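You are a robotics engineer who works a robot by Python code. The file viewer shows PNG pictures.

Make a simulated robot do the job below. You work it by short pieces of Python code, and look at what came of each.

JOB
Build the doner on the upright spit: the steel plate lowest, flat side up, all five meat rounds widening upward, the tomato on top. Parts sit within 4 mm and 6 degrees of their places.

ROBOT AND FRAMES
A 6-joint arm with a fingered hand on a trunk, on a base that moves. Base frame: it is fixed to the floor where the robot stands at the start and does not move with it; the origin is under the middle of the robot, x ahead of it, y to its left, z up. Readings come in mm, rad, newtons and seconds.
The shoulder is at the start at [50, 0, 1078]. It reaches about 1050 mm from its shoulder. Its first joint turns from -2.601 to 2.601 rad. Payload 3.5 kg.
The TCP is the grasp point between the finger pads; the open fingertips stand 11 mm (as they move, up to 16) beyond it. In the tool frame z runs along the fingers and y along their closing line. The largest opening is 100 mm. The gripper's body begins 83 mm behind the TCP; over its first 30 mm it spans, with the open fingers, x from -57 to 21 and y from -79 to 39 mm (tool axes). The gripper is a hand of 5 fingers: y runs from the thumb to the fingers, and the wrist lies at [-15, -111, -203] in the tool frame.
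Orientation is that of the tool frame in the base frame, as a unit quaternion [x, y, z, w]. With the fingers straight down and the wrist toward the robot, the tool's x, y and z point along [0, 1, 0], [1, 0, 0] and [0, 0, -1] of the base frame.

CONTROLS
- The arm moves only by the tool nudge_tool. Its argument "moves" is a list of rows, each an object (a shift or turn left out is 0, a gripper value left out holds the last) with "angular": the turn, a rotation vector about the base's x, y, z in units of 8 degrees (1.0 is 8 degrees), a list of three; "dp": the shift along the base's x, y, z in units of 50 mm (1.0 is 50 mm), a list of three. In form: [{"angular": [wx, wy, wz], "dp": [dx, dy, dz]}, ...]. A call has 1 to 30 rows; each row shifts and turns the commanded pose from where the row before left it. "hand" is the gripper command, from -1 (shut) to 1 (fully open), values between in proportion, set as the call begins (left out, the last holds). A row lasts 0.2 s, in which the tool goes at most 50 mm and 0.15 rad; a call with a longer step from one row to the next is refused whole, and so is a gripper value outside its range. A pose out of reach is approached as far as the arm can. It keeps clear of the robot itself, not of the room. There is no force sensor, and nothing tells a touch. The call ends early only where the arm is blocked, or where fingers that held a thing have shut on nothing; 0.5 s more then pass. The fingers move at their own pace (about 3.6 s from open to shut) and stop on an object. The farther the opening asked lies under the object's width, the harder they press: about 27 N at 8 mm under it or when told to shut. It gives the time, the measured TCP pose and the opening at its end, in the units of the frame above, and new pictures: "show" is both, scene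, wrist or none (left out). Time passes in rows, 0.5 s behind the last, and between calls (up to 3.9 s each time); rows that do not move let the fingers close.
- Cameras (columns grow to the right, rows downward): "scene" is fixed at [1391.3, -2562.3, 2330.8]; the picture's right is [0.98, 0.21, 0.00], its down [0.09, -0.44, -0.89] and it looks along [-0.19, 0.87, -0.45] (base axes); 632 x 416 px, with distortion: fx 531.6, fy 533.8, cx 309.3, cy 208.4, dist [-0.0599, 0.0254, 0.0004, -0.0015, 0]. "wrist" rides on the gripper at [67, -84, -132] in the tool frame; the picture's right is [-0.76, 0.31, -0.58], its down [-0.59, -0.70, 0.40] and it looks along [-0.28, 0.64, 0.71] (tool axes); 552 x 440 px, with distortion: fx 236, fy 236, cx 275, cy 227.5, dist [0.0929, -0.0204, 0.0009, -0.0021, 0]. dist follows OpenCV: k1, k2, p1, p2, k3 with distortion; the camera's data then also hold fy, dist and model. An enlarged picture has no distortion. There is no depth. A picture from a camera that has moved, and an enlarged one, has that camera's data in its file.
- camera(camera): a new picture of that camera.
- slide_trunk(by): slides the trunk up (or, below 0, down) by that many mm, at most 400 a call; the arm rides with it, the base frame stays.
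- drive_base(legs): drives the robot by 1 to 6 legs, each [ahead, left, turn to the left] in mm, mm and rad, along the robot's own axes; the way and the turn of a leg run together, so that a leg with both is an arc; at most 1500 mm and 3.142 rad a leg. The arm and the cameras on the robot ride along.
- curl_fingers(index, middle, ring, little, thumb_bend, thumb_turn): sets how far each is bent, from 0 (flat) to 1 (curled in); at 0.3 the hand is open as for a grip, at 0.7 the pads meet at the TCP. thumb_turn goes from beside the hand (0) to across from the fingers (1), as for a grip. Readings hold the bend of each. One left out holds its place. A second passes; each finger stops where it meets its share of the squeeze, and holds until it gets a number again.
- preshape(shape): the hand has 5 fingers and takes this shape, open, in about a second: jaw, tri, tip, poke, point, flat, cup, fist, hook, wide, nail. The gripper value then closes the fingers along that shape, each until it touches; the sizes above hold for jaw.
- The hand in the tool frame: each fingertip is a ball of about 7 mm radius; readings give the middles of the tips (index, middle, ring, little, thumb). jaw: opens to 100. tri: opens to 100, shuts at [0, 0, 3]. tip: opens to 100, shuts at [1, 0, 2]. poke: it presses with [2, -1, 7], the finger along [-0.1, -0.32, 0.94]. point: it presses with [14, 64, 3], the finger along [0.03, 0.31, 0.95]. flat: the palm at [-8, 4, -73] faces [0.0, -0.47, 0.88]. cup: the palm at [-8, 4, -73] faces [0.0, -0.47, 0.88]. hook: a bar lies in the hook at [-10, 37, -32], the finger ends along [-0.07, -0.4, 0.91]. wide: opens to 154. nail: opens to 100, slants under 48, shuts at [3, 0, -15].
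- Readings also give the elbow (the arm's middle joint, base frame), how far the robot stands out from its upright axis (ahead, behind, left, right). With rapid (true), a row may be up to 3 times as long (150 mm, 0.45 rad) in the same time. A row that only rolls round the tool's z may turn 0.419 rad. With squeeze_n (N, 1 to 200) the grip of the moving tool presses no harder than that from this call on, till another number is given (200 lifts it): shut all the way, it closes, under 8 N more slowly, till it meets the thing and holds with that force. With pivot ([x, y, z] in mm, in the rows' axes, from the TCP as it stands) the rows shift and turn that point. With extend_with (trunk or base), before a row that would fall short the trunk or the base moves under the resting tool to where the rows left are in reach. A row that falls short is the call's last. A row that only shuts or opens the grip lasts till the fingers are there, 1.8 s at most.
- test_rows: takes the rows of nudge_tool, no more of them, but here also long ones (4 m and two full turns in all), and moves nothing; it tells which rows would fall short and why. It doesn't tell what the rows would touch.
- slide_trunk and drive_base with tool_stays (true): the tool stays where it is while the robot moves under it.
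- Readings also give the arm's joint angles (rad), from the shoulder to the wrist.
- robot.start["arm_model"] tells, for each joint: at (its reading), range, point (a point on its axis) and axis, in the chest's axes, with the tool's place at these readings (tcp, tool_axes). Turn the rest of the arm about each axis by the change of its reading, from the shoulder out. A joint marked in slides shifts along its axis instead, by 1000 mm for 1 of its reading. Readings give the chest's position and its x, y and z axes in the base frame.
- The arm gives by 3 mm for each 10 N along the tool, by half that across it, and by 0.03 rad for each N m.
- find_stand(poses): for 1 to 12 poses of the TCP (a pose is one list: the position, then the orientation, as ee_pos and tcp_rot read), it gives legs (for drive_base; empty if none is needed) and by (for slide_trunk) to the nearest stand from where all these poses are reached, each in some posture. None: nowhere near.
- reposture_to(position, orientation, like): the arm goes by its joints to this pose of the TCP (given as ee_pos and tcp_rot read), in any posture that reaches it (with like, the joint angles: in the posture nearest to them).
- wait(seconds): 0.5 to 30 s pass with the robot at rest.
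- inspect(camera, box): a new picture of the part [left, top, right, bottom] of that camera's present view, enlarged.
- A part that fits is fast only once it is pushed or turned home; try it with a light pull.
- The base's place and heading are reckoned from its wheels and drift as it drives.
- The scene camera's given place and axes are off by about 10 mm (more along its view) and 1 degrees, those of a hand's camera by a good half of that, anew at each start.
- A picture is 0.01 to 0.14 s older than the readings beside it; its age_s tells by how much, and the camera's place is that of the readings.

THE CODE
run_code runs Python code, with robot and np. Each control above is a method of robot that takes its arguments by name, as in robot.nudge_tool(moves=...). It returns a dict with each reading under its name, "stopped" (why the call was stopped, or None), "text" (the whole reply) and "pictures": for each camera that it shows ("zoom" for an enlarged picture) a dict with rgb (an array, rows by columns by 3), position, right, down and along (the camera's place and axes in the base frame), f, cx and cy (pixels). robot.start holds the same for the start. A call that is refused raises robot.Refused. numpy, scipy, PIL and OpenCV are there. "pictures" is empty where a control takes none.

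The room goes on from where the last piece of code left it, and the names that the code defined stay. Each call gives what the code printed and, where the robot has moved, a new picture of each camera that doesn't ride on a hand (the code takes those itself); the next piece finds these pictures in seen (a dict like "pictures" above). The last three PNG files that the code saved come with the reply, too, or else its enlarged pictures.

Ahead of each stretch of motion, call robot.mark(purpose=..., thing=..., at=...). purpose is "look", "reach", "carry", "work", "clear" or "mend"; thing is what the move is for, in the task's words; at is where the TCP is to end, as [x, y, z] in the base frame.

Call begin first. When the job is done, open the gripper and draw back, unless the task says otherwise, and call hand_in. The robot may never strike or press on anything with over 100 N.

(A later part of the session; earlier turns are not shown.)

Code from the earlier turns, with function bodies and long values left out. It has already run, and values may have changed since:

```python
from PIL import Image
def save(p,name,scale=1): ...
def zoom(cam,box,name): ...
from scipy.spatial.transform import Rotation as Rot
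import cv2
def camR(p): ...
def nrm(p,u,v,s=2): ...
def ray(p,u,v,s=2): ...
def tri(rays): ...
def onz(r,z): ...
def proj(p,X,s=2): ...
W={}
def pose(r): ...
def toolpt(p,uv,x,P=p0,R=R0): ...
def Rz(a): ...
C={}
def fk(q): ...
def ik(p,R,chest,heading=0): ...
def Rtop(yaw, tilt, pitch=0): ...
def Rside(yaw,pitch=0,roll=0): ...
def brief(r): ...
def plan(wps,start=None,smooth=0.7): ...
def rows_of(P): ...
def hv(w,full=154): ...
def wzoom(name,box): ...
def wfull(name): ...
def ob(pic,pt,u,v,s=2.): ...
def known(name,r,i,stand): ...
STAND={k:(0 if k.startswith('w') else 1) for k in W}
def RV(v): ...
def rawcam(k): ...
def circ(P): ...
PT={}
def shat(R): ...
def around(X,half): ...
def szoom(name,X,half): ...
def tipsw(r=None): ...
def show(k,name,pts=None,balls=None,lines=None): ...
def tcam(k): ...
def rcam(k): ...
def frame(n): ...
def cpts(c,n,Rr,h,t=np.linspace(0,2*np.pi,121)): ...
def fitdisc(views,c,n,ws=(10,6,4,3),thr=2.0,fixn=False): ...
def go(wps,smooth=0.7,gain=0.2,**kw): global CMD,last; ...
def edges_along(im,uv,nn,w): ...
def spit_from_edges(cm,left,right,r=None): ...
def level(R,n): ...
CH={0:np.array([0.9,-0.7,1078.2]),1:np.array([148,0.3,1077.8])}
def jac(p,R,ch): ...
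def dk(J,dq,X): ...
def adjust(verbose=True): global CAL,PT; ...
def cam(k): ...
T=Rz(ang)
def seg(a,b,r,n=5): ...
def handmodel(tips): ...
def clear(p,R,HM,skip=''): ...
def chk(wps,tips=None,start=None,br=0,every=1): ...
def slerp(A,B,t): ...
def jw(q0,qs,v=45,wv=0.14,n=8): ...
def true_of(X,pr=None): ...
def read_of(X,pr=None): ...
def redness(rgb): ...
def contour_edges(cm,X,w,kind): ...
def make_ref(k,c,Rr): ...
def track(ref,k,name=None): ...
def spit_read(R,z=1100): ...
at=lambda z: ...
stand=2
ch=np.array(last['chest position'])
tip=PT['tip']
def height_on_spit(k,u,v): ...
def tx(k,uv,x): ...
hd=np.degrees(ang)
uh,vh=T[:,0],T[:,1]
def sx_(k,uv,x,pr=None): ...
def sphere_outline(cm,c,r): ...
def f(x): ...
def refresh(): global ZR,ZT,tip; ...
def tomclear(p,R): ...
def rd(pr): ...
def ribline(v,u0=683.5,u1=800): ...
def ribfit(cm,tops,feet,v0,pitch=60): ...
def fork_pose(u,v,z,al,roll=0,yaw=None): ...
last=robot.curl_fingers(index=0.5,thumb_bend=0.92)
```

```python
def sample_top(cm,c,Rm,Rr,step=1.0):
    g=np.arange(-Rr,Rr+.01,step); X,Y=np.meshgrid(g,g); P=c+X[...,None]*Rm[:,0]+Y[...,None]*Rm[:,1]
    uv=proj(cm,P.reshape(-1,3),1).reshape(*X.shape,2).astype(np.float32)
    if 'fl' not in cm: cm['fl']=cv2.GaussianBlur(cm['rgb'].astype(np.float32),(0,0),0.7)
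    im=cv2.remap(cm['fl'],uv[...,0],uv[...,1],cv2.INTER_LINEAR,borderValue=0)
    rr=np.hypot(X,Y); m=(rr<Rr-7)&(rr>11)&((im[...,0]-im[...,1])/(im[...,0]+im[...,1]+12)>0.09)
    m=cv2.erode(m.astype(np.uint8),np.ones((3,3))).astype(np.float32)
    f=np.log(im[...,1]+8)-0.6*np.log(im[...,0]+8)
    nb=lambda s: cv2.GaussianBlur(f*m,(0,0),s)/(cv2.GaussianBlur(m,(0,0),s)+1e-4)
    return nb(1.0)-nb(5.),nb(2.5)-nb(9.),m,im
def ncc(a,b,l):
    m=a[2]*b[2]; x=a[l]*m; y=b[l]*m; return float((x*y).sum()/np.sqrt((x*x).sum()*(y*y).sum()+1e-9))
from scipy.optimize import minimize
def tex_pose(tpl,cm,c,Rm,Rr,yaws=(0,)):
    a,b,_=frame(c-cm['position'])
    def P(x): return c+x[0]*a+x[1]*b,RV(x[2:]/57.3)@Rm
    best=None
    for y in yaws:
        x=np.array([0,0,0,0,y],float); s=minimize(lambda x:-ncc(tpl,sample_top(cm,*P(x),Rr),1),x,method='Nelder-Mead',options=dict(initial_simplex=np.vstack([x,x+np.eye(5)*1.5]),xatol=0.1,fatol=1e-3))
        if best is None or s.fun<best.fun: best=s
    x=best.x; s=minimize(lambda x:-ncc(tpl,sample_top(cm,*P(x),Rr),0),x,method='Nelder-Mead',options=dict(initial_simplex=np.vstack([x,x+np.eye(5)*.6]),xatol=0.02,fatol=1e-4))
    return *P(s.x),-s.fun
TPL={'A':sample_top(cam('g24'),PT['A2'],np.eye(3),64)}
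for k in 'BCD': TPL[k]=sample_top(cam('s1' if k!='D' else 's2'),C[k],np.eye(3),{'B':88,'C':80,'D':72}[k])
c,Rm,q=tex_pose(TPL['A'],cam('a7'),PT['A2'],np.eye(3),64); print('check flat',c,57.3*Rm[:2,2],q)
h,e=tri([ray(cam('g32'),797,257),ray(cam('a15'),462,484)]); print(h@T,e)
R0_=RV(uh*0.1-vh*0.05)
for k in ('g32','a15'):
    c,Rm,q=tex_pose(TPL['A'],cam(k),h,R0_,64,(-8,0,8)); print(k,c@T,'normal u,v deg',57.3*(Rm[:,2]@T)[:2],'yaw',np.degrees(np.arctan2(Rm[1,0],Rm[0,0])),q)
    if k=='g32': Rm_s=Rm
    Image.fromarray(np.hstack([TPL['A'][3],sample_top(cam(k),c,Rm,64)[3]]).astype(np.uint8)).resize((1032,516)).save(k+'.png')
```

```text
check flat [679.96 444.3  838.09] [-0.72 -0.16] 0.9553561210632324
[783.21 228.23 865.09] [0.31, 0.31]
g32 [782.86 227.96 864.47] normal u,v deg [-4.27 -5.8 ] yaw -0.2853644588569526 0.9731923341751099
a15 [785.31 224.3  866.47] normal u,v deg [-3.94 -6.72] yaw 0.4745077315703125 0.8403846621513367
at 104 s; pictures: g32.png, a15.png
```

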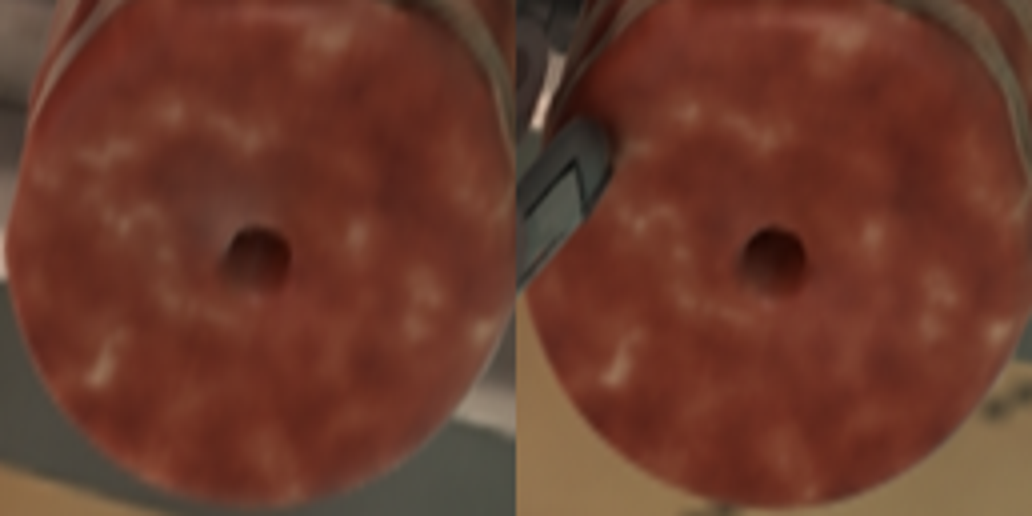

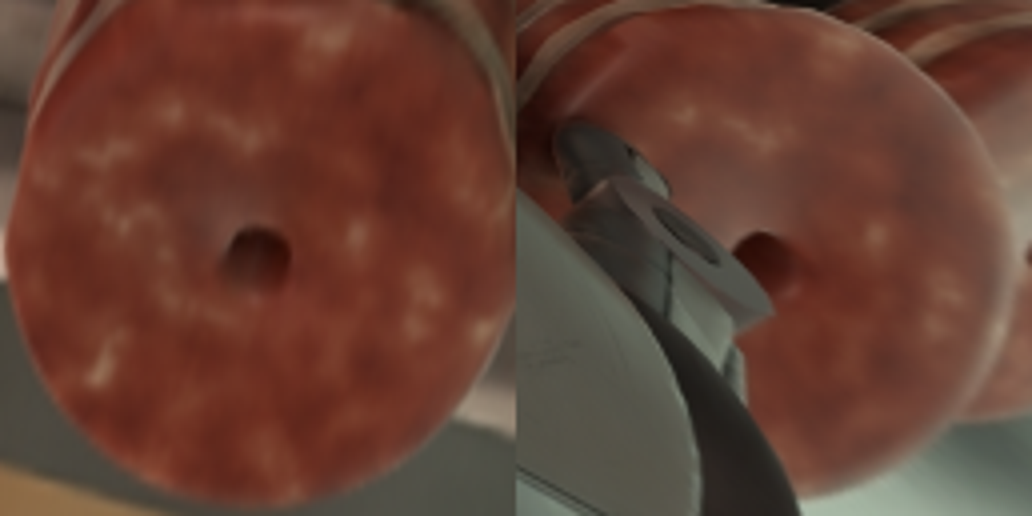

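```python
UP=np.array([0,0,1.6]); RAD={'A':64,'B':88,'C':80,'D':72}
TPL['A']=sample_top(cam('g24'),PT['A2']+UP,np.eye(3),64)
for k in 'BCD': TPL[k]=sample_top(cam('s1' if k!='D' else 's2'),C[k]+UP,np.eye(3),RAD[k])
c,Rm,q=tex_pose(TPL['A'],cam('a7'),PT['A2']+UP,np.eye(3),64); print('check flat',c-PT['A2']-UP,57.3*Rm[:2,2],q)
def truepose(k):
    cm=cam(k); tc=tcam(k); R=camR(cm)@camR(tc).T; return cm['position']-R@tc['position'],R
def measure(key,ks,kw,ct,Rt,yaws=(0,)):
    p,R=truepose(kw); c=p+R@ct; Rm=R@Rt; cs,cw=cam(ks),cam(kw)
    for it in range(2):
        c_s,R_s,qs=tex_pose(TPL[key],cs,c,Rm,RAD[key],yaws if it==0 else (0,)); c_w,R_w,qw=tex_pose(TPL[key],cw,c,R_s,RAD[key])
        c,e=tri([(m['position'],(x-m['position'])/np.linalg.norm(x-m['position'])) for m,x in ((cs,c_s),(cw,c_w))]); Rm=R_s
    Rm=slerp(R_s,R_w,0.3); ct2,Rt2=(c-p)@R,R.T@Rm
    print('top centre',c,'gap',e,'lean scene',57.3*R_s[:2,2],'wrist',57.3*R_w[:2,2],'ncc',round(qs,2),round(qw,2),'\n in hand',ct2,Rt2[:,2]*57.3,'change',ct2-ct,Rot.from_matrix(Rt2@Rt.T).as_rotvec(degrees=True))
    return ct2,Rt2,c,Rm
p,R=truepose('a15')
ct,Rt,c,Rm=measure('A','g32','a15',(h-p)@R,R.T@Rm_s)
def disc_pose(c,yaw,ct,Rt):
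    R=level(pose(last)[1],Rt[:,2]); z=R[:,2]; R=Rz(np.radians(yaw)-np.arctan2(z[1],z[0]))@R; pr=(np.array(c,float)-R@ct,R); return rd(pr)
ON=list('BCD')
wps=[(*disc_pose(c+[0,-5,50],hd,ct,Rt),18,0.06),(*disc_pose([780,200,1100],2,ct,Rt),34),(*disc_pose([835,-20,1160],-10,ct,Rt),34),(*disc_pose(tip+[0,0,47],-20,ct,Rt),26)]
P=chk(wps,every=2)
```

```text
check flat [0.32 0.23 0.35] [-0.19 -0.4 ] 0.9561108350753784
top centre [684.94 441.82 867.29] gap [0.3, 0.3] lean scene [-2.47 -6.82] wrist [-2.05 -6.64] ncc 0.97 0.85 
 in hand [-10.7   18.39  44.49] [  5.72 -56.67   6.21] change [ 1.43 -2.22  0.07] [-0.08 -0.03  0.01]
[645. 421. 878.] [430. 372. 948.] [-1.03  1.37  0.    0.16 -1.12 -0.74 -1.78] {'table': 29, 'tom': 24}
[645. 420. 890.] [430. 374. 964.] [-1.03  1.39  0.    0.16 -1.07 -0.76 -1.84] {'table': 41, 'tom': 33}
[645. 416. 924.] [ 432.  378. 1008.] [-1.03  1.46  0.    0.16 -0.97 -0.85 -2.  ] {}
[660. 379. 964.] [ 447.  352. 1050.] [-0.99  1.53  0.    0.14 -0.91 -0.91 -2.09] {}
[ 680.  330. 1004.] [ 465.  315. 1090.] [-0.93  1.59  0.    0.12 -0.87 -0.94 -2.16] {}
[ 700.  280. 1044.] [ 485.  277. 1131.] [-0.86  1.66  0.    0.11 -0.83 -0.98 -2.23] {}
[ 721.  229. 1085.] [ 506.  239. 1172.] [-0.79  1.73  0.    0.1  -0.79 -1.02 -2.31] {}
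[ 740.  175. 1119.] [ 526.  197. 1206.] [-0.71  1.8   0.    0.09 -0.75 -1.05 -2.37] {}
[ 756.  112. 1138.] [ 544.  148. 1225.] [-0.62  1.84  0.    0.08 -0.72 -1.06 -2.43] {}
[ 773.   49. 1157.] [ 563.   98. 1243.] [-0.52  1.87  0.    0.08 -0.68 -1.07 -2.48] {}
[ 788.  -12. 1172.] [ 582.   50. 1259.] [-0.42  1.9   0.    0.08 -0.65 -1.07 -2.53] {}
[ 803.  -63. 1168.] [ 602.   14. 1255.] [-0.35  1.89  0.    0.08 -0.65 -1.07 -2.53] {}
[ 817. -111. 1159.] [ 623.  -19. 1246.] [-0.28  1.87  0.    0.09 -0.66 -1.05 -2.51] {'spit': 36}
[ 821. -127. 1156.] [ 630.  -30. 1243.] [-0.25  1.86  0.    0.09 -0.67 -1.05 -2.5 ] {'spit': 28}
[ 821. -127. 1156.] [ 630.  -30. 1243.] [-0.25  1.86  0.    0.09 -0.67 -1.05 -2.5 ] {'spit': 28}
every row is in reach
at 104 s; pictures: scene
```

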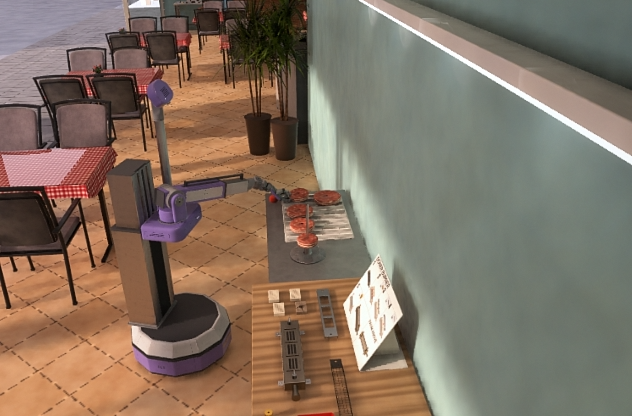

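```python
def look_held(key,tag,ct,Rt,half=24,yaws=(0,)):
    p,R=pose(last); c=p+R@ct
    szoom('s_'+tag,true_of(c)+[0,0,-15]-15*R[:,2],half); wzoom('w_'+tag,around(c-12*R[:,2]+12*R[:,0],115 if key=='A' else 135))
    out=measure(key,'s_'+tag,'w_'+tag,ct,Rt,yaws); show('s_'+tag,'a.png',[out[2],tip],true_of(tipsw())); show('w_'+tag,'b.png',[out[2]]); return out
r=go(wps[:1],smooth=0.9)
ct1,Rt1,c,Rm=look_held('A','a16',ct,Rt)
if np.linalg.norm(ct1-ct)<2.5 and np.linalg.norm(Rot.from_matrix(Rt1@Rt.T).as_rotvec(degrees=True))<2.5:
    r=go(wps[1:],smooth=1.1)
    ct,Rt,c,Rm=look_held('A','a17',ct1,Rt1)
```

```text
7 rows; off [ 0.17  0.22 -0.5 ] [0.11 0.49 0.47]
t 105.9 stopped None pos [644.5, 418.0, 931.8] rot [-0.558, 0.372, -0.469, 0.575] w 32.9 
 bend [0.29, 1.0, 0.37, 1.0, 0.84, 0.95] tips [[5.7, 56.8, -1.0], [-9.2, -19.4, -44.2], [-28.0, 49.3, 1.1], [-31.8, -19.2, -55.1], [6.4, 10.0, -10.1]] 
 q [-1.028, 1.482, 0.0, 0.161, -0.929, -0.874, -2.058] chest [53.6, -163.9, 1077.6]
top centre [684.59 436.42 916.47] gap [0.43, 0.43] lean scene [ 0.79 -1.13] wrist [ 1.28 -0.88] ncc 0.98 0.86 
 in hand [-10.21  18.42  43.96] [  6.91 -56.53   6.3 ] change [ 0.49  0.03 -0.54] [-0.05 -0.28  1.23]
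25 rows; off [ 1.15  1.23 -0.5 ] [0.15 0.3  0.2 ]
t 111.4 stopped None pos [822.6, -126.1, 1156.0] rot [0.412, -0.528, 0.628, -0.396] w 32.9 
 bend [0.29, 1.0, 0.37, 1.0, 0.84, 0.95] tips [[5.7, 56.8, -1.0], [-9.2, -19.4, -44.2], [-28.0, 49.3, 1.1], [-31.8, -19.2, -55.1], [6.4, 10.0, -10.1]] 
 q [-0.255, 1.868, 0.0, 0.089, -0.66, -1.056, -2.503] chest [53.0, -165.7, 1077.9]
top centre [ 867.12 -135.23 1139.65] gap [0.58, 0.58] lean scene [-0.07 -1.34] wrist [ 0.03 -1.57] ncc 0.95 0.87 
 in hand [-10.26  19.11  44.67] [  7.11 -56.51   6.3 ] change [-0.06  0.68  0.71] [ 0.01 -0.06  0.21]
at 111 s; pictures: scene, a.png, b.png
```

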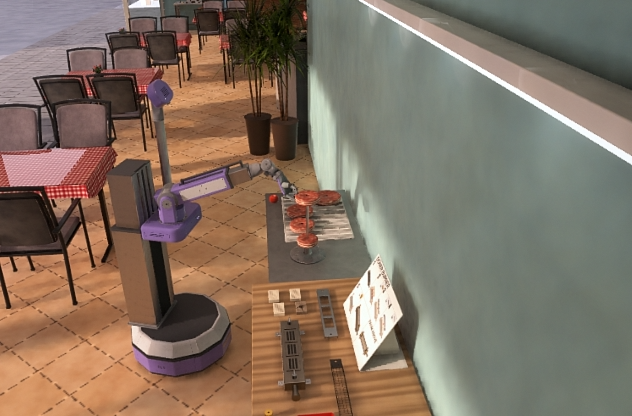

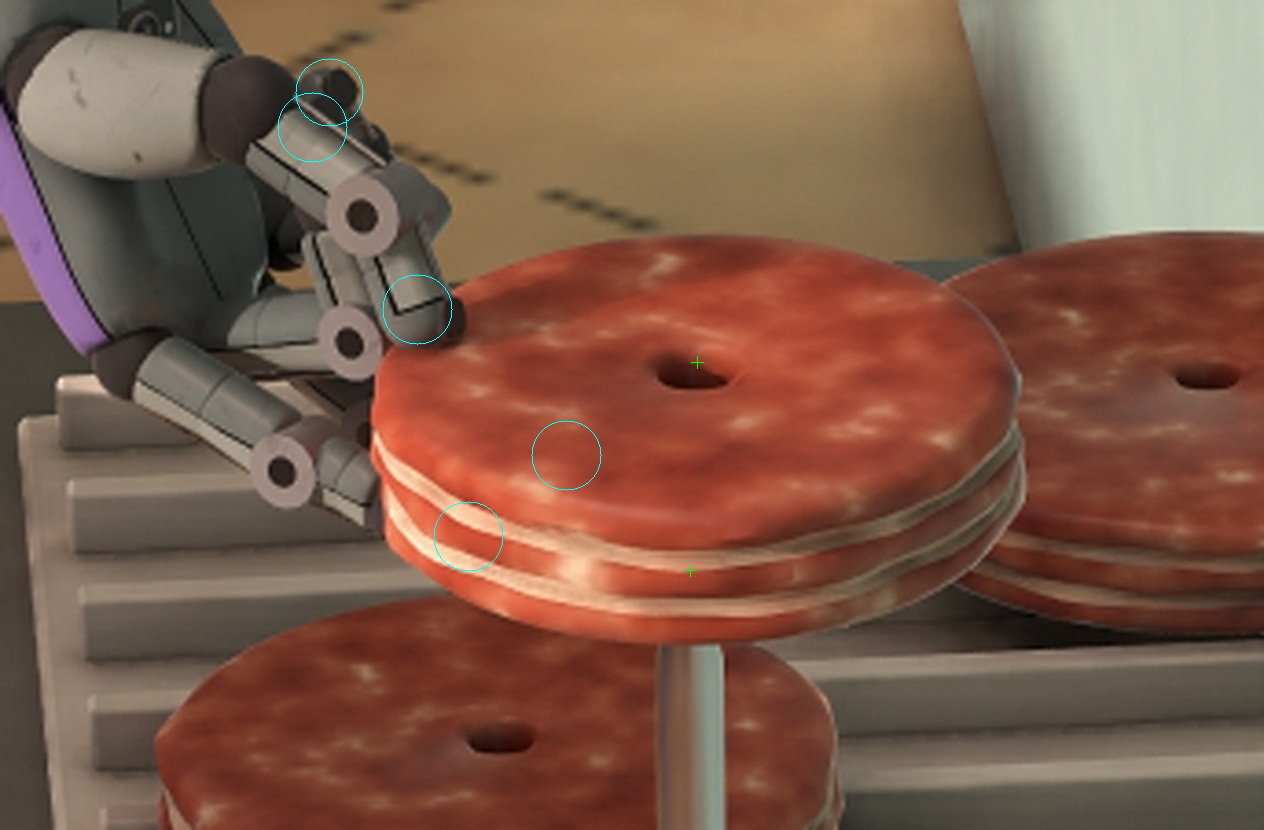

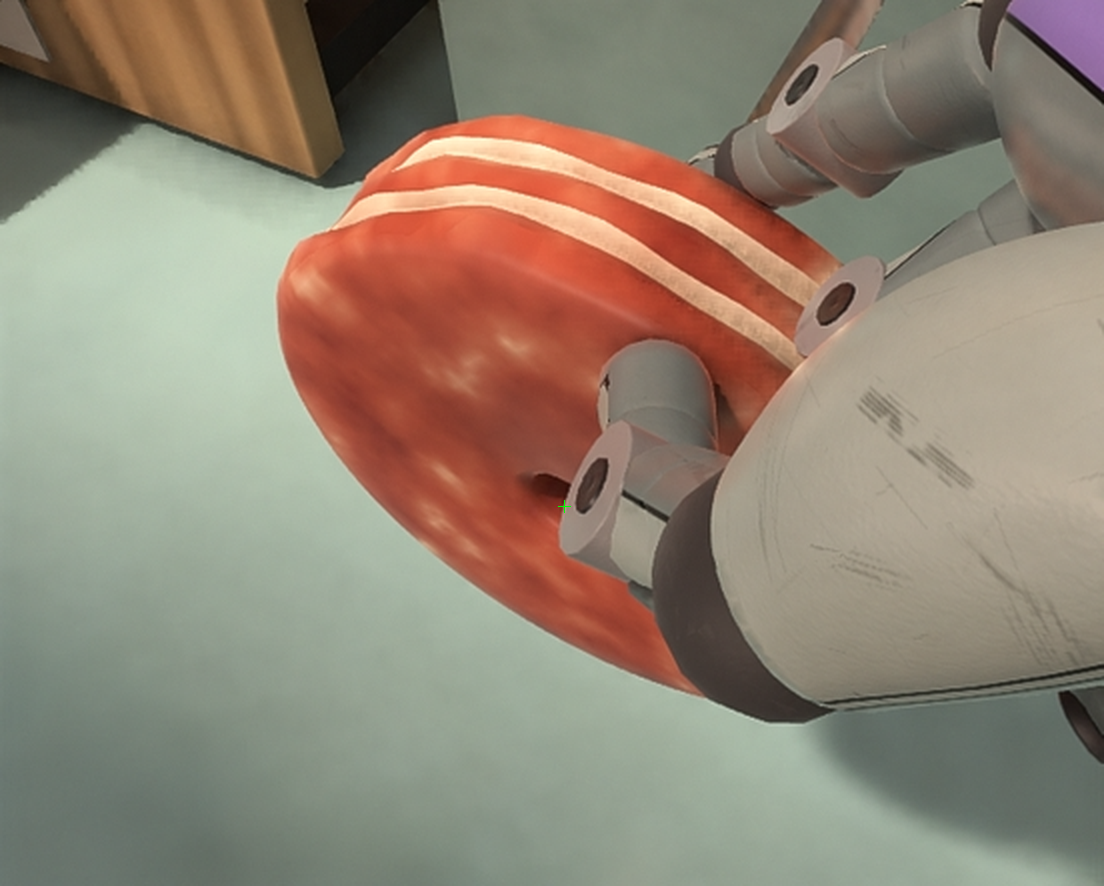

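```python
def spit_lines(k):
    cm=cam(k); d=(tip-cm['position']); n=np.cross(d,[0,0,1]); n/=np.linalg.norm(n); return [[tip+sg*7*n+[0,0,-z] for z in np.linspace(18,210,8)] for sg in (1,-1)]
wzoom('a18',around(read_of([tip[0],tip[1],900]),90)); show('a18','a.png',[PT[k] for k in PT if k.startswith('b_')],None,spit_lines('a18'))
for k in PT:
    if k.startswith('b_'): print(k,proj(cam('a18'),PT[k]))
```

```text
b_far_left [[989.99  38.64]]
b_far_right [[825.82 490.86]]
b_near_left [[498.56 -24.55]]
b_near_right [[440.53 405.51]]
at 111 s; pictures: a.png
```

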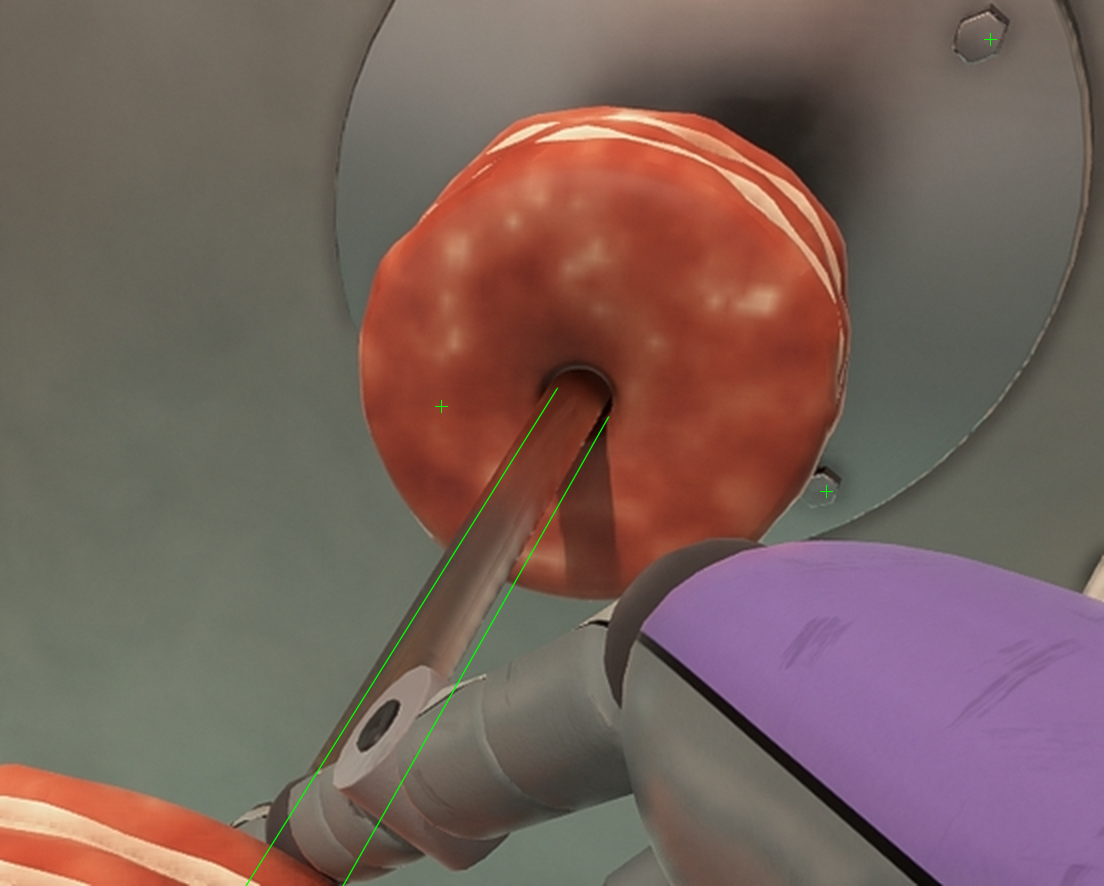

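```python
ob('a18','b_far_left',979,37,2); ob('a18','b_far_right',820,490,3); adjust(False); refresh()
ct,Rt,c,Rm=measure('A','s_a17','w_a17',ct,Rt); print(tip)
def thread_frame(kw,ct,Rt):
    """poses in reading terms that put the round's top centre on the spit's axis at height z"""
    p,R=truepose(kw); pr,Rr=W[kw]; Rl=level(R,Rt[:,2]); cm_=ct-15*Rt[:,2]
    return lambda z,back=0,dR=np.eye(3):(np.r_[tip[:2],z-15]-Rl@cm_+(pr-p)-back*np.r_[Rl[:2,2]/np.linalg.norm(Rl[:2,2]),0],dR@Rl@R.T@Rr)
at=thread_frame('w_a17',ct,Rt); CMD=pose(last)
r=go([(*at(1129),9),(*at(1062),9)])
ct2,Rt2,c,Rm=look_held('A','a19',ct,Rt); print(proj(cam('w_a19'),tip))
```

```text
top centre [ 867.29 -134.55 1139.63] gap [0.77, 0.77] lean scene [-0.05 -1.36] wrist [ 0.12 -1.53] ncc 0.95 0.87 
 in hand [-10.53  19.31  44.78] [  7.03 -56.52   6.29] change [-0.26  0.21  0.1 ] [-0.01  0.13 -0.1 ]
[ 865.93 -136.54 1093.86]
12 rows; off [-1.54 -1.09  0.22] [0.08 0.06 0.  ]
t 114.8 stopped None pos [819.7, -128.8, 1078.4] rot [0.417, -0.521, 0.634, -0.391] w 32.9 
 bend [0.29, 1.0, 0.37, 1.0, 0.84, 0.95] tips [[5.7, 56.8, -1.0], [-9.2, -19.4, -44.2], [-28.0, 49.3, 1.1], [-31.8, -19.2, -55.1], [6.4, 10.0, -10.1]] 
 q [-0.257, 1.73, 0.0, 0.07, -0.738, -0.951, -2.405] chest [53.0, -165.7, 1077.9]
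top centre [ 865.33 -137.28 1062.51] gap [0.2, 0.2] lean scene [-0.24 -0.17] wrist [ 0.09 -0.08] ncc 0.88 0.89 
 in hand [-11.06  19.12  45.29] [  7.24 -56.5    6.18] change [-0.53 -0.2   0.51] [ 0.14 -0.2   0.24]
[[472.58 667.35]]
at 115 s; pictures: scene, a.png, b.png
```

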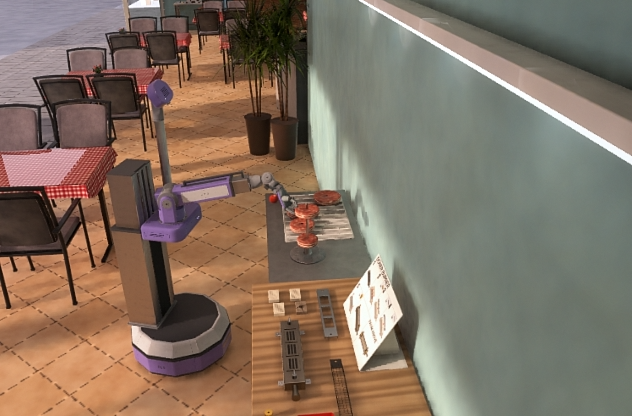

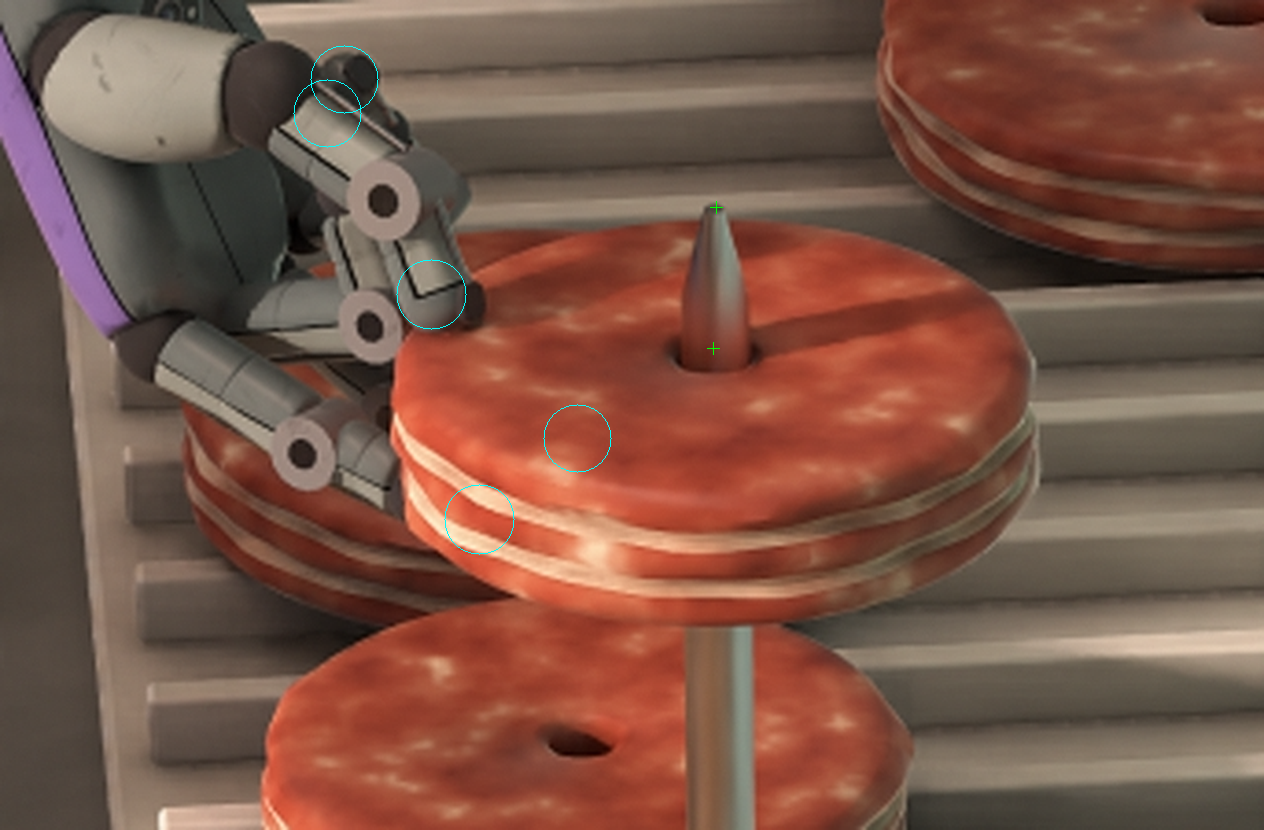

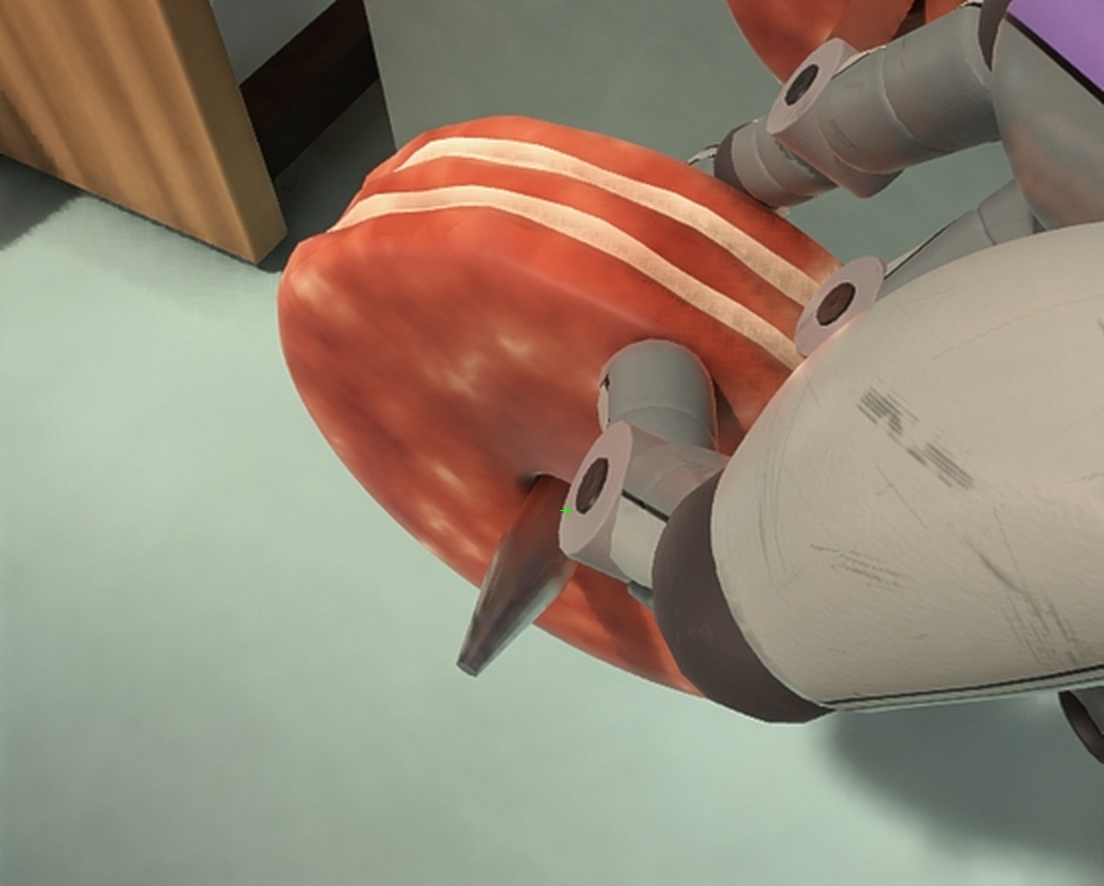

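```python
ob('w_a19','tip',467,669,2)
r=go([(*at(950),22),(*at(934),10)])
ct2,Rt2,c,Rm=look_held('A','a20',ct,Rt)
robot.mark(purpose='clear',thing='second meat round',at=at(934,45)[0].tolist())
last=robot.curl_fingers(index=0.39,ring=0.41,thumb_bend=0.62); brief(last)
szoom('g33',[850,-135,905],24); show('g33','b.png',None,true_of(tipsw()))
r=go([(*at(931,45),12)])
szoom('g34',[850,-135,890],24); show('g34','c.png',None,true_of(tipsw()))
```

```text
10 rows; off [-1.04 -1.29  0.42] [0.01 0.02 0.05]
t 117.0 stopped None pos [820.2, -129.0, 950.6] rot [0.417, -0.52, 0.634, -0.391] w 32.9 
 bend [0.29, 1.0, 0.37, 1.0, 0.84, 0.95] tips [[5.7, 56.8, -1.0], [-9.2, -19.4, -44.2], [-28.0, 49.3, 1.1], [-31.8, -19.2, -55.1], [6.4, 10.0, -10.1]] 
 q [-0.257, 1.494, 0.0, 0.063, -0.883, -0.789, -2.183] chest [53.0, -165.7, 1077.9]
top centre [ 865.33 -138.46  935.74] gap [0.2, 0.2] lean scene [-0.61  0.08] wrist [0.14 0.21] ncc 0.8 0.83 
 in hand [-11.2   18.93  45.75] [  7.16 -56.54   5.93] change [-0.68 -0.38  0.97] [0.32 0.4  0.09]
t 118.1 stopped None pos [819.7, -128.9, 950.2] rot [0.416, -0.519, 0.637, -0.39] w 65.2 
 bend [0.29, 1.0, 0.38, 1.0, 0.43, 1.0] tips [[5.3, 56.0, -0.6], [-9.2, -19.4, -44.2], [-28.7, 47.9, -1.2], [-33.1, -19.5, -55.0], [3.3, -23.6, 3.1]] 
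 q [-0.257, 1.492, 0.0, 0.063, -0.89, -0.787, -2.176] chest [52.9, -165.7, 1077.9]
7 rows; off [-0.78  1.03  1.02] [-0.24 -0.48 -0.21]
t 120.6 stopped None pos [778.1, -111.5, 948.2] rot [0.414, -0.518, 0.638, -0.391] w 52.9 
 bend [0.37, 1.0, 0.44, 1.0, 0.49, 0.97] tips [[5.1, 47.5, 2.5], [-9.2, -19.4, -44.2], [-26.4, 39.4, -0.7], [-33.1, -19.5, -55.0], [8.3, -19.2, 2.9]] 
 q [-0.307, 1.48, 0.0, 0.028, -0.925, -0.815, -2.119] chest [52.5, -165.7, 1077.9]
at 121 s; pictures: scene, a.png, b.png, c.png
```

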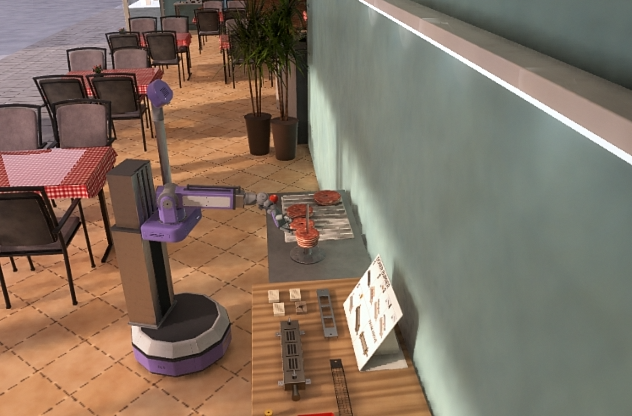

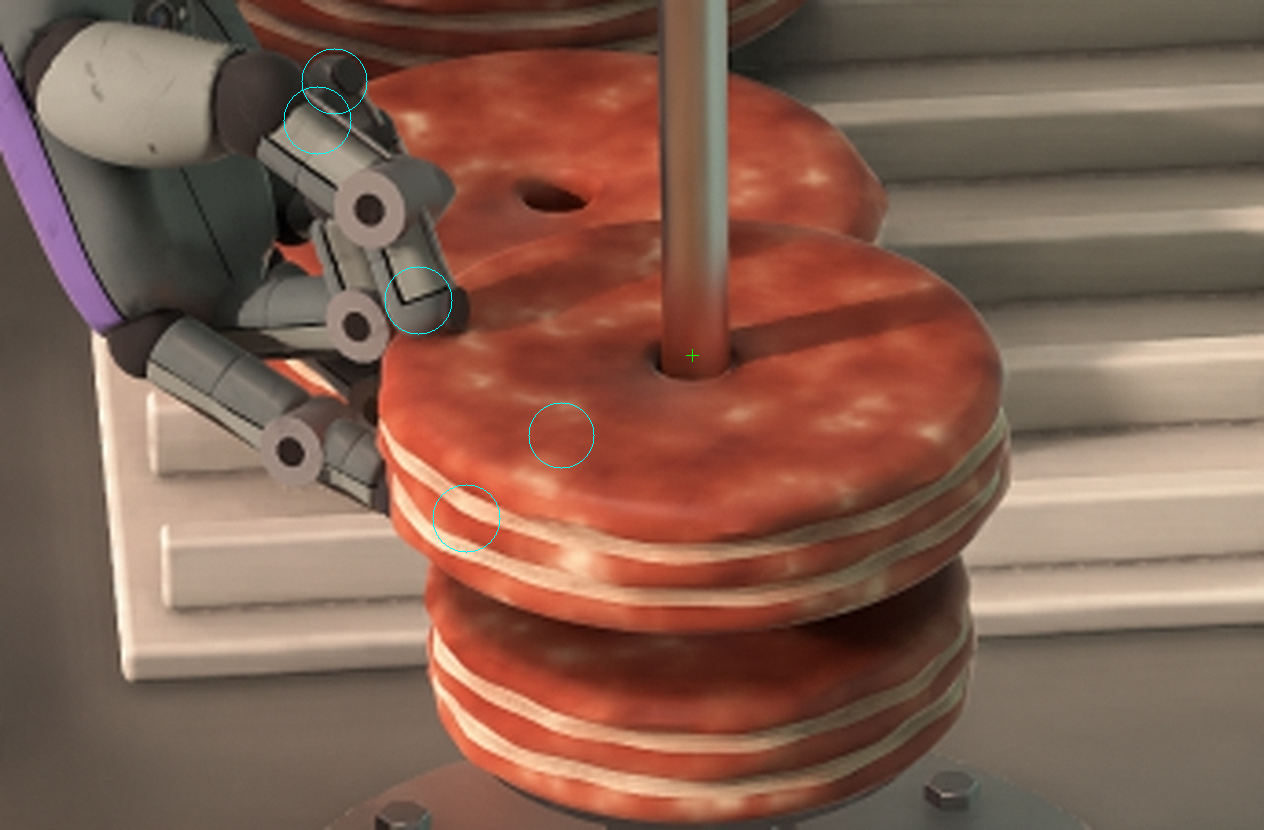

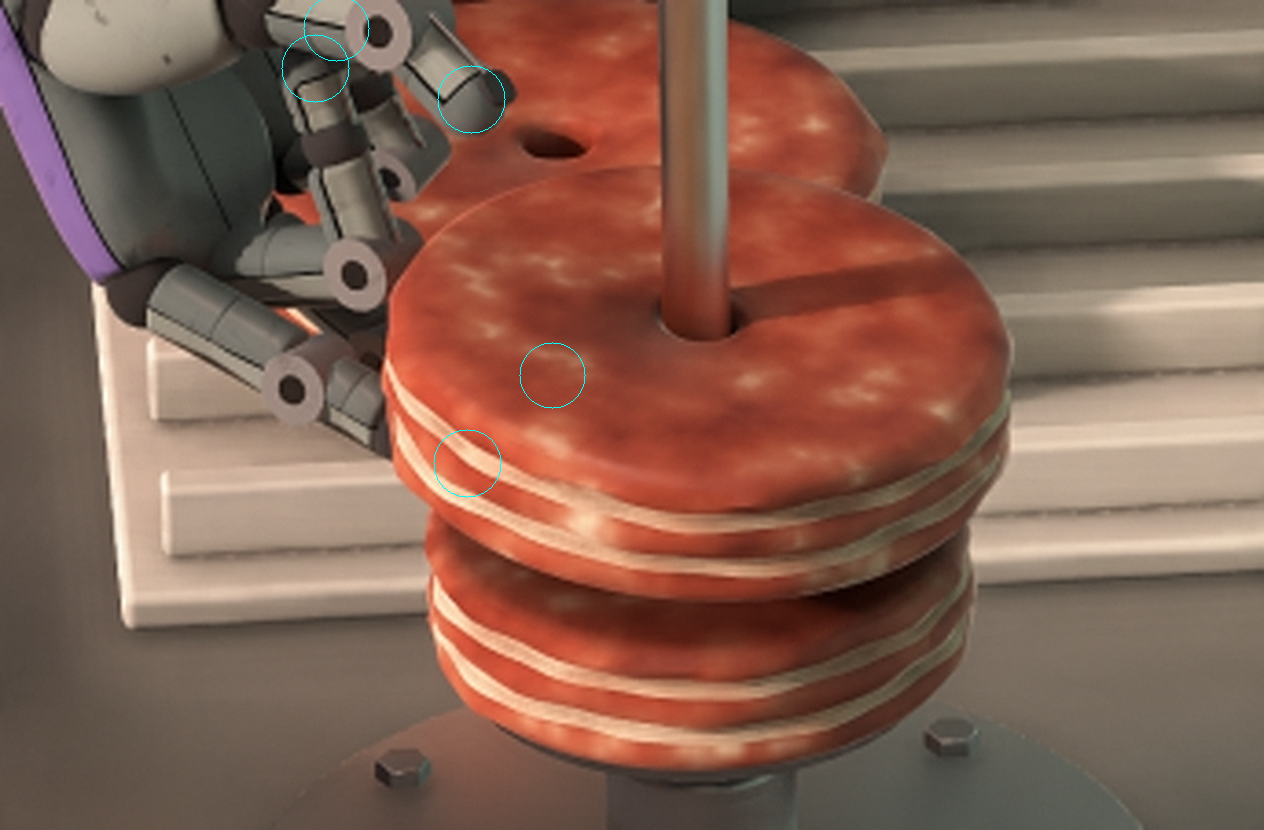

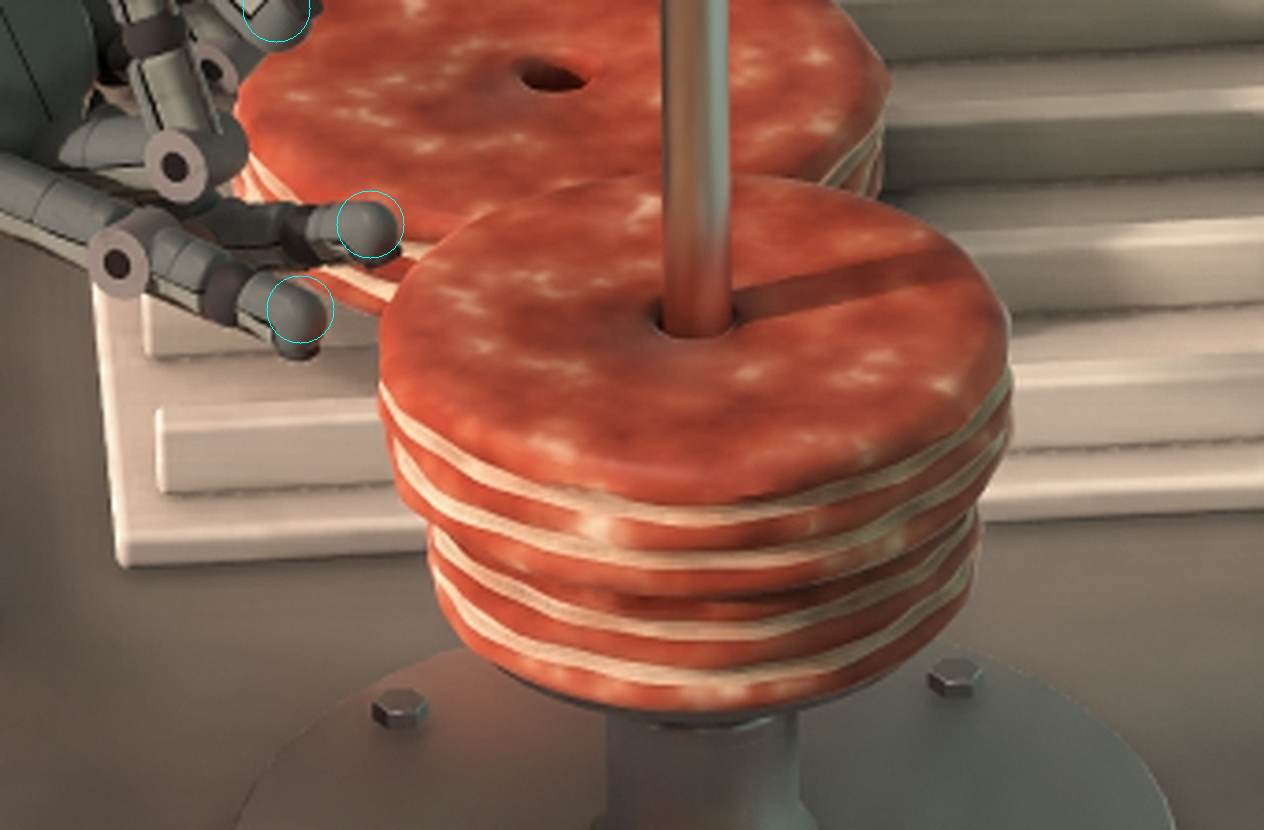

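```python
print('A hole rim',height_on_spit('g34',697,319))
STACK=[(65,914)]
print(C['D']@T)
MID=np.array([-10.7,43.5,3.0])
ch_save=ch.copy()
for up in (90,110):
    for n,pr in [('D hover',fork_pose(688,-131,822,3)),('D pre',fork_pose(692,-131,800,1)),('D in',fork_pose(738,-131,800,-2)),('D lift',fork_pose(735,-131,830,-10,7)),('D lift2',fork_pose(735,-131,1050,-8,7,0)),('C hover',fork_pose(682,48,822,3)),('B in',fork_pose(912,228,800,-2))]:
        print(up,n,ik(*pr,ch+[0,0,up])[0])
```

```text
A hole rim [ 865.66 -136.6   915.31]
[ 777.35 -133.42  838.96]
90 D hover [-0.43  1.18  0.   -0.   -0.34 -0.33 -2.73]
90 D pre [-0.43  1.13  0.    0.01 -0.47 -0.25 -2.6 ]
90 D in [-0.42  1.14  0.    0.05 -0.53 -0.21 -2.54]
90 D lift [-0.4   1.12  0.    0.03 -1.2  -0.04 -1.78]
90 D lift2 [-0.53  1.58  0.   -0.   -0.67 -0.68 -2.21]
90 C hover [-0.8   1.22  0.    0.05 -0.78 -0.56 -2.1 ]
90 B in [-0.87  1.29  0.    0.33 -0.89 -0.61 -2.  ]
110 D hover [-0.43  1.15  0.    0.01 -0.38 -0.3  -2.69]
110 D pre [-0.43  1.09  0.    0.02 -0.54 -0.22 -2.52]
110 D in [-0.42  1.11  0.    0.06 -0.63 -0.18 -2.45]
110 D lift [-0.4   1.08  0.    0.04 -2.03 -0.04 -0.95]
110 D lift2 [-0.53  1.54  0.   -0.   -0.71 -0.64 -2.17]
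110 C hover [-0.8   1.19  0.    0.06 -0.83 -0.53 -2.05]
110 B in [-0.87  1.27  0.    0.33 -0.91 -0.6  -1.96]
at 121 s; pictures: none, as the robot has not moved
```

```python
robot.mark(purpose='reach',thing='third meat round',at=fork_pose(735,-131,800,-1)[0].tolist())
last=robot.slide_trunk(by=100); brief(last); ch=np.array(last['chest position']); CMD=pose(last)
CHV={}
def jac_ch(k): return CHV.get(k,CH[STAND.get(k,stand)])
hov=fork_pose(690,-131,821,3)
q0=ik(*CMD,ch)[0]; q1=ik(*hov,ch)[0]; qm=q0*0.45+q1*0.55; qm[3]=0.006; qm[0]=q1[0]*0.8+q0[0]*0.2
wps=jw(q0,[qm,q1],v=35)[:-1]+[(*hov,25)]
P=chk(wps)
```

```text
t 122.3 stopped None pos [779.4, -111.9, 1047.3] rot [0.414, -0.518, 0.638, -0.391] w 52.9 
 bend [0.37, 1.0, 0.44, 1.0, 0.49, 0.97] tips [[5.1, 47.5, 2.5], [-9.2, -19.4, -44.2], [-26.4, 39.4, -0.7], [-33.1, -19.5, -55.0], [8.3, -19.2, 2.9]] 
 q [-0.305, 1.478, 0.0, 0.028, -0.927, -0.813, -2.117] chest [54.0, -166.0, 1179.2]
[ 779. -112. 1047.] [ 587.  -12. 1131.] [-0.31  1.47  0.    0.03 -0.93 -0.82 -2.11] {}
[ 779. -110. 1045.] [ 586.  -11. 1129.] [-0.31  1.47  0.    0.03 -0.93 -0.81 -2.12] {}
[ 776.  -97. 1032.] [ 582.   -8. 1121.] [-0.32  1.45  0.    0.03 -0.9  -0.78 -2.15] {}
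[ 771.  -75. 1011.] [ 573.   -2. 1107.] [-0.34  1.43  0.    0.02 -0.84 -0.73 -2.2 ] {}
[763. -51. 988.] [ 563.    5. 1091.] [-0.35  1.39  0.    0.02 -0.78 -0.68 -2.27] {}
[753. -27. 966.] [ 553.   10. 1076.] [-0.37  1.36  0.    0.01 -0.72 -0.63 -2.33] {}
[742.  -5. 946.] [ 542.   15. 1061.] [-0.39  1.33  0.    0.01 -0.66 -0.57 -2.39] {}
[731.  16. 924.] [ 532.   19. 1043.] [-0.41  1.29  0.    0.01 -0.59 -0.51 -2.47] {'D': 37}
[720.  35. 900.] [ 523.   20. 1022.] [-0.42  1.24  0.    0.01 -0.51 -0.44 -2.55] {'D': 14}
[709.  52. 878.] [ 514.   20. 1000.] [-0.42  1.19  0.    0.   -0.42 -0.36 -2.65] {'table': 38, 'D': 6}
[702.  61. 867.] [509.  20. 988.] [-0.43  1.17  0.    0.01 -0.36 -0.32 -2.7 ] {'table': 27, 'D': 9}
[701.  62. 865.] [508.  20. 986.] [-0.43  1.16  0.    0.01 -0.36 -0.31 -2.71] {'table': 25, 'D': 9}
every row is in reach
at 122 s; pictures: scene
```

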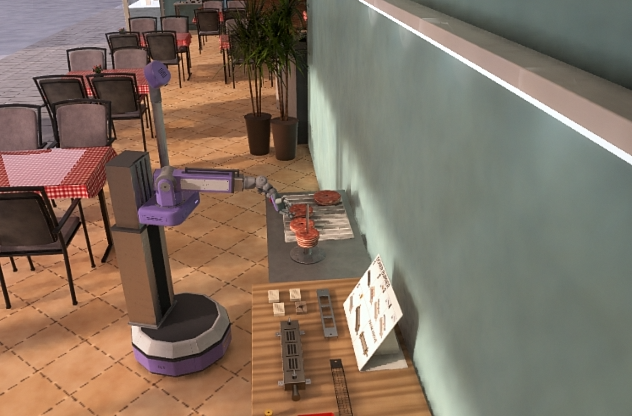

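```python
last=robot.curl_fingers(index=0.40,ring=0.41,thumb_bend=0.62,thumb_turn=1); brief(last)
qm[0]=q1[0]*0.97+q0[0]*0.03; qm[3]=0.003; qm[5]-=0.06
wps=jw(q0,[qm,q1],v=35)[:-1]+[(*hov,25)]
P=plan(wps,CMD); HM=handmodel(last['fingertips']); cl=[clear(p,R,HM).get('D',45) for p,R in P]; print(cl)
if min(cl)>=5:
    r=go(wps); print(tipsw()@T)
    wfull('d1'); show('d1','a.png',[C['D']],true_of(tipsw()),[ribline(196.5-59.85*i) for i in (5,6,7)])
    szoom('g35',T@[715,-140,820],22); show('g35','b.png',[C['D']],true_of(tipsw()))
```

```text
t 123.1 stopped None pos [779.3, -111.9, 1047.7] rot [0.414, -0.518, 0.638, -0.391] w 48.3 
 bend [0.4, 1.0, 0.41, 1.0, 0.63, 1.0] tips [[5.8, 45.8, 2.6], [-9.2, -19.4, -44.2], [-27.1, 43.8, 1.1], [-33.1, -19.5, -55.0], [-0.4, -18.3, 3.3]] 
 q [-0.305, 1.478, 0.0, 0.028, -0.927, -0.815, -2.117] chest [53.9, -166.1, 1179.2]
[45, 45, 45, 45, 45, 45, 45, 33, 11, 7, 9, 9]
11 rows; off [ 22.24 -47.25  58.6 ] [ -5.49   1.04 -11.93]
t 125.2 stopped None pos [723.2, 14.7, 923.2] rot [0.563, -0.476, 0.481, -0.474] w 48.2 
 bend [0.4, 1.0, 0.41, 1.0, 0.63, 1.0] tips [[5.9, 44.0, 2.8], [-9.2, -19.4, -44.2], [-27.1, 43.8, 1.1], [-33.1, -19.5, -55.0], [-0.4, -18.3, 3.3]] 
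 q [-0.422, 1.302, 0.0, 0.003, -0.581, -0.586, -2.473] chest [53.8, -165.9, 1179.2]
[[ 693.95 -202.77  879.84]
 [ 657.92 -173.63  945.48]
 [ 699.06 -170.23  877.2 ]
 [ 652.3  -148.04  944.37]
 [ 702.24 -192.37  941.03]]
at 125 s; pictures: scene, a.png, b.png
```

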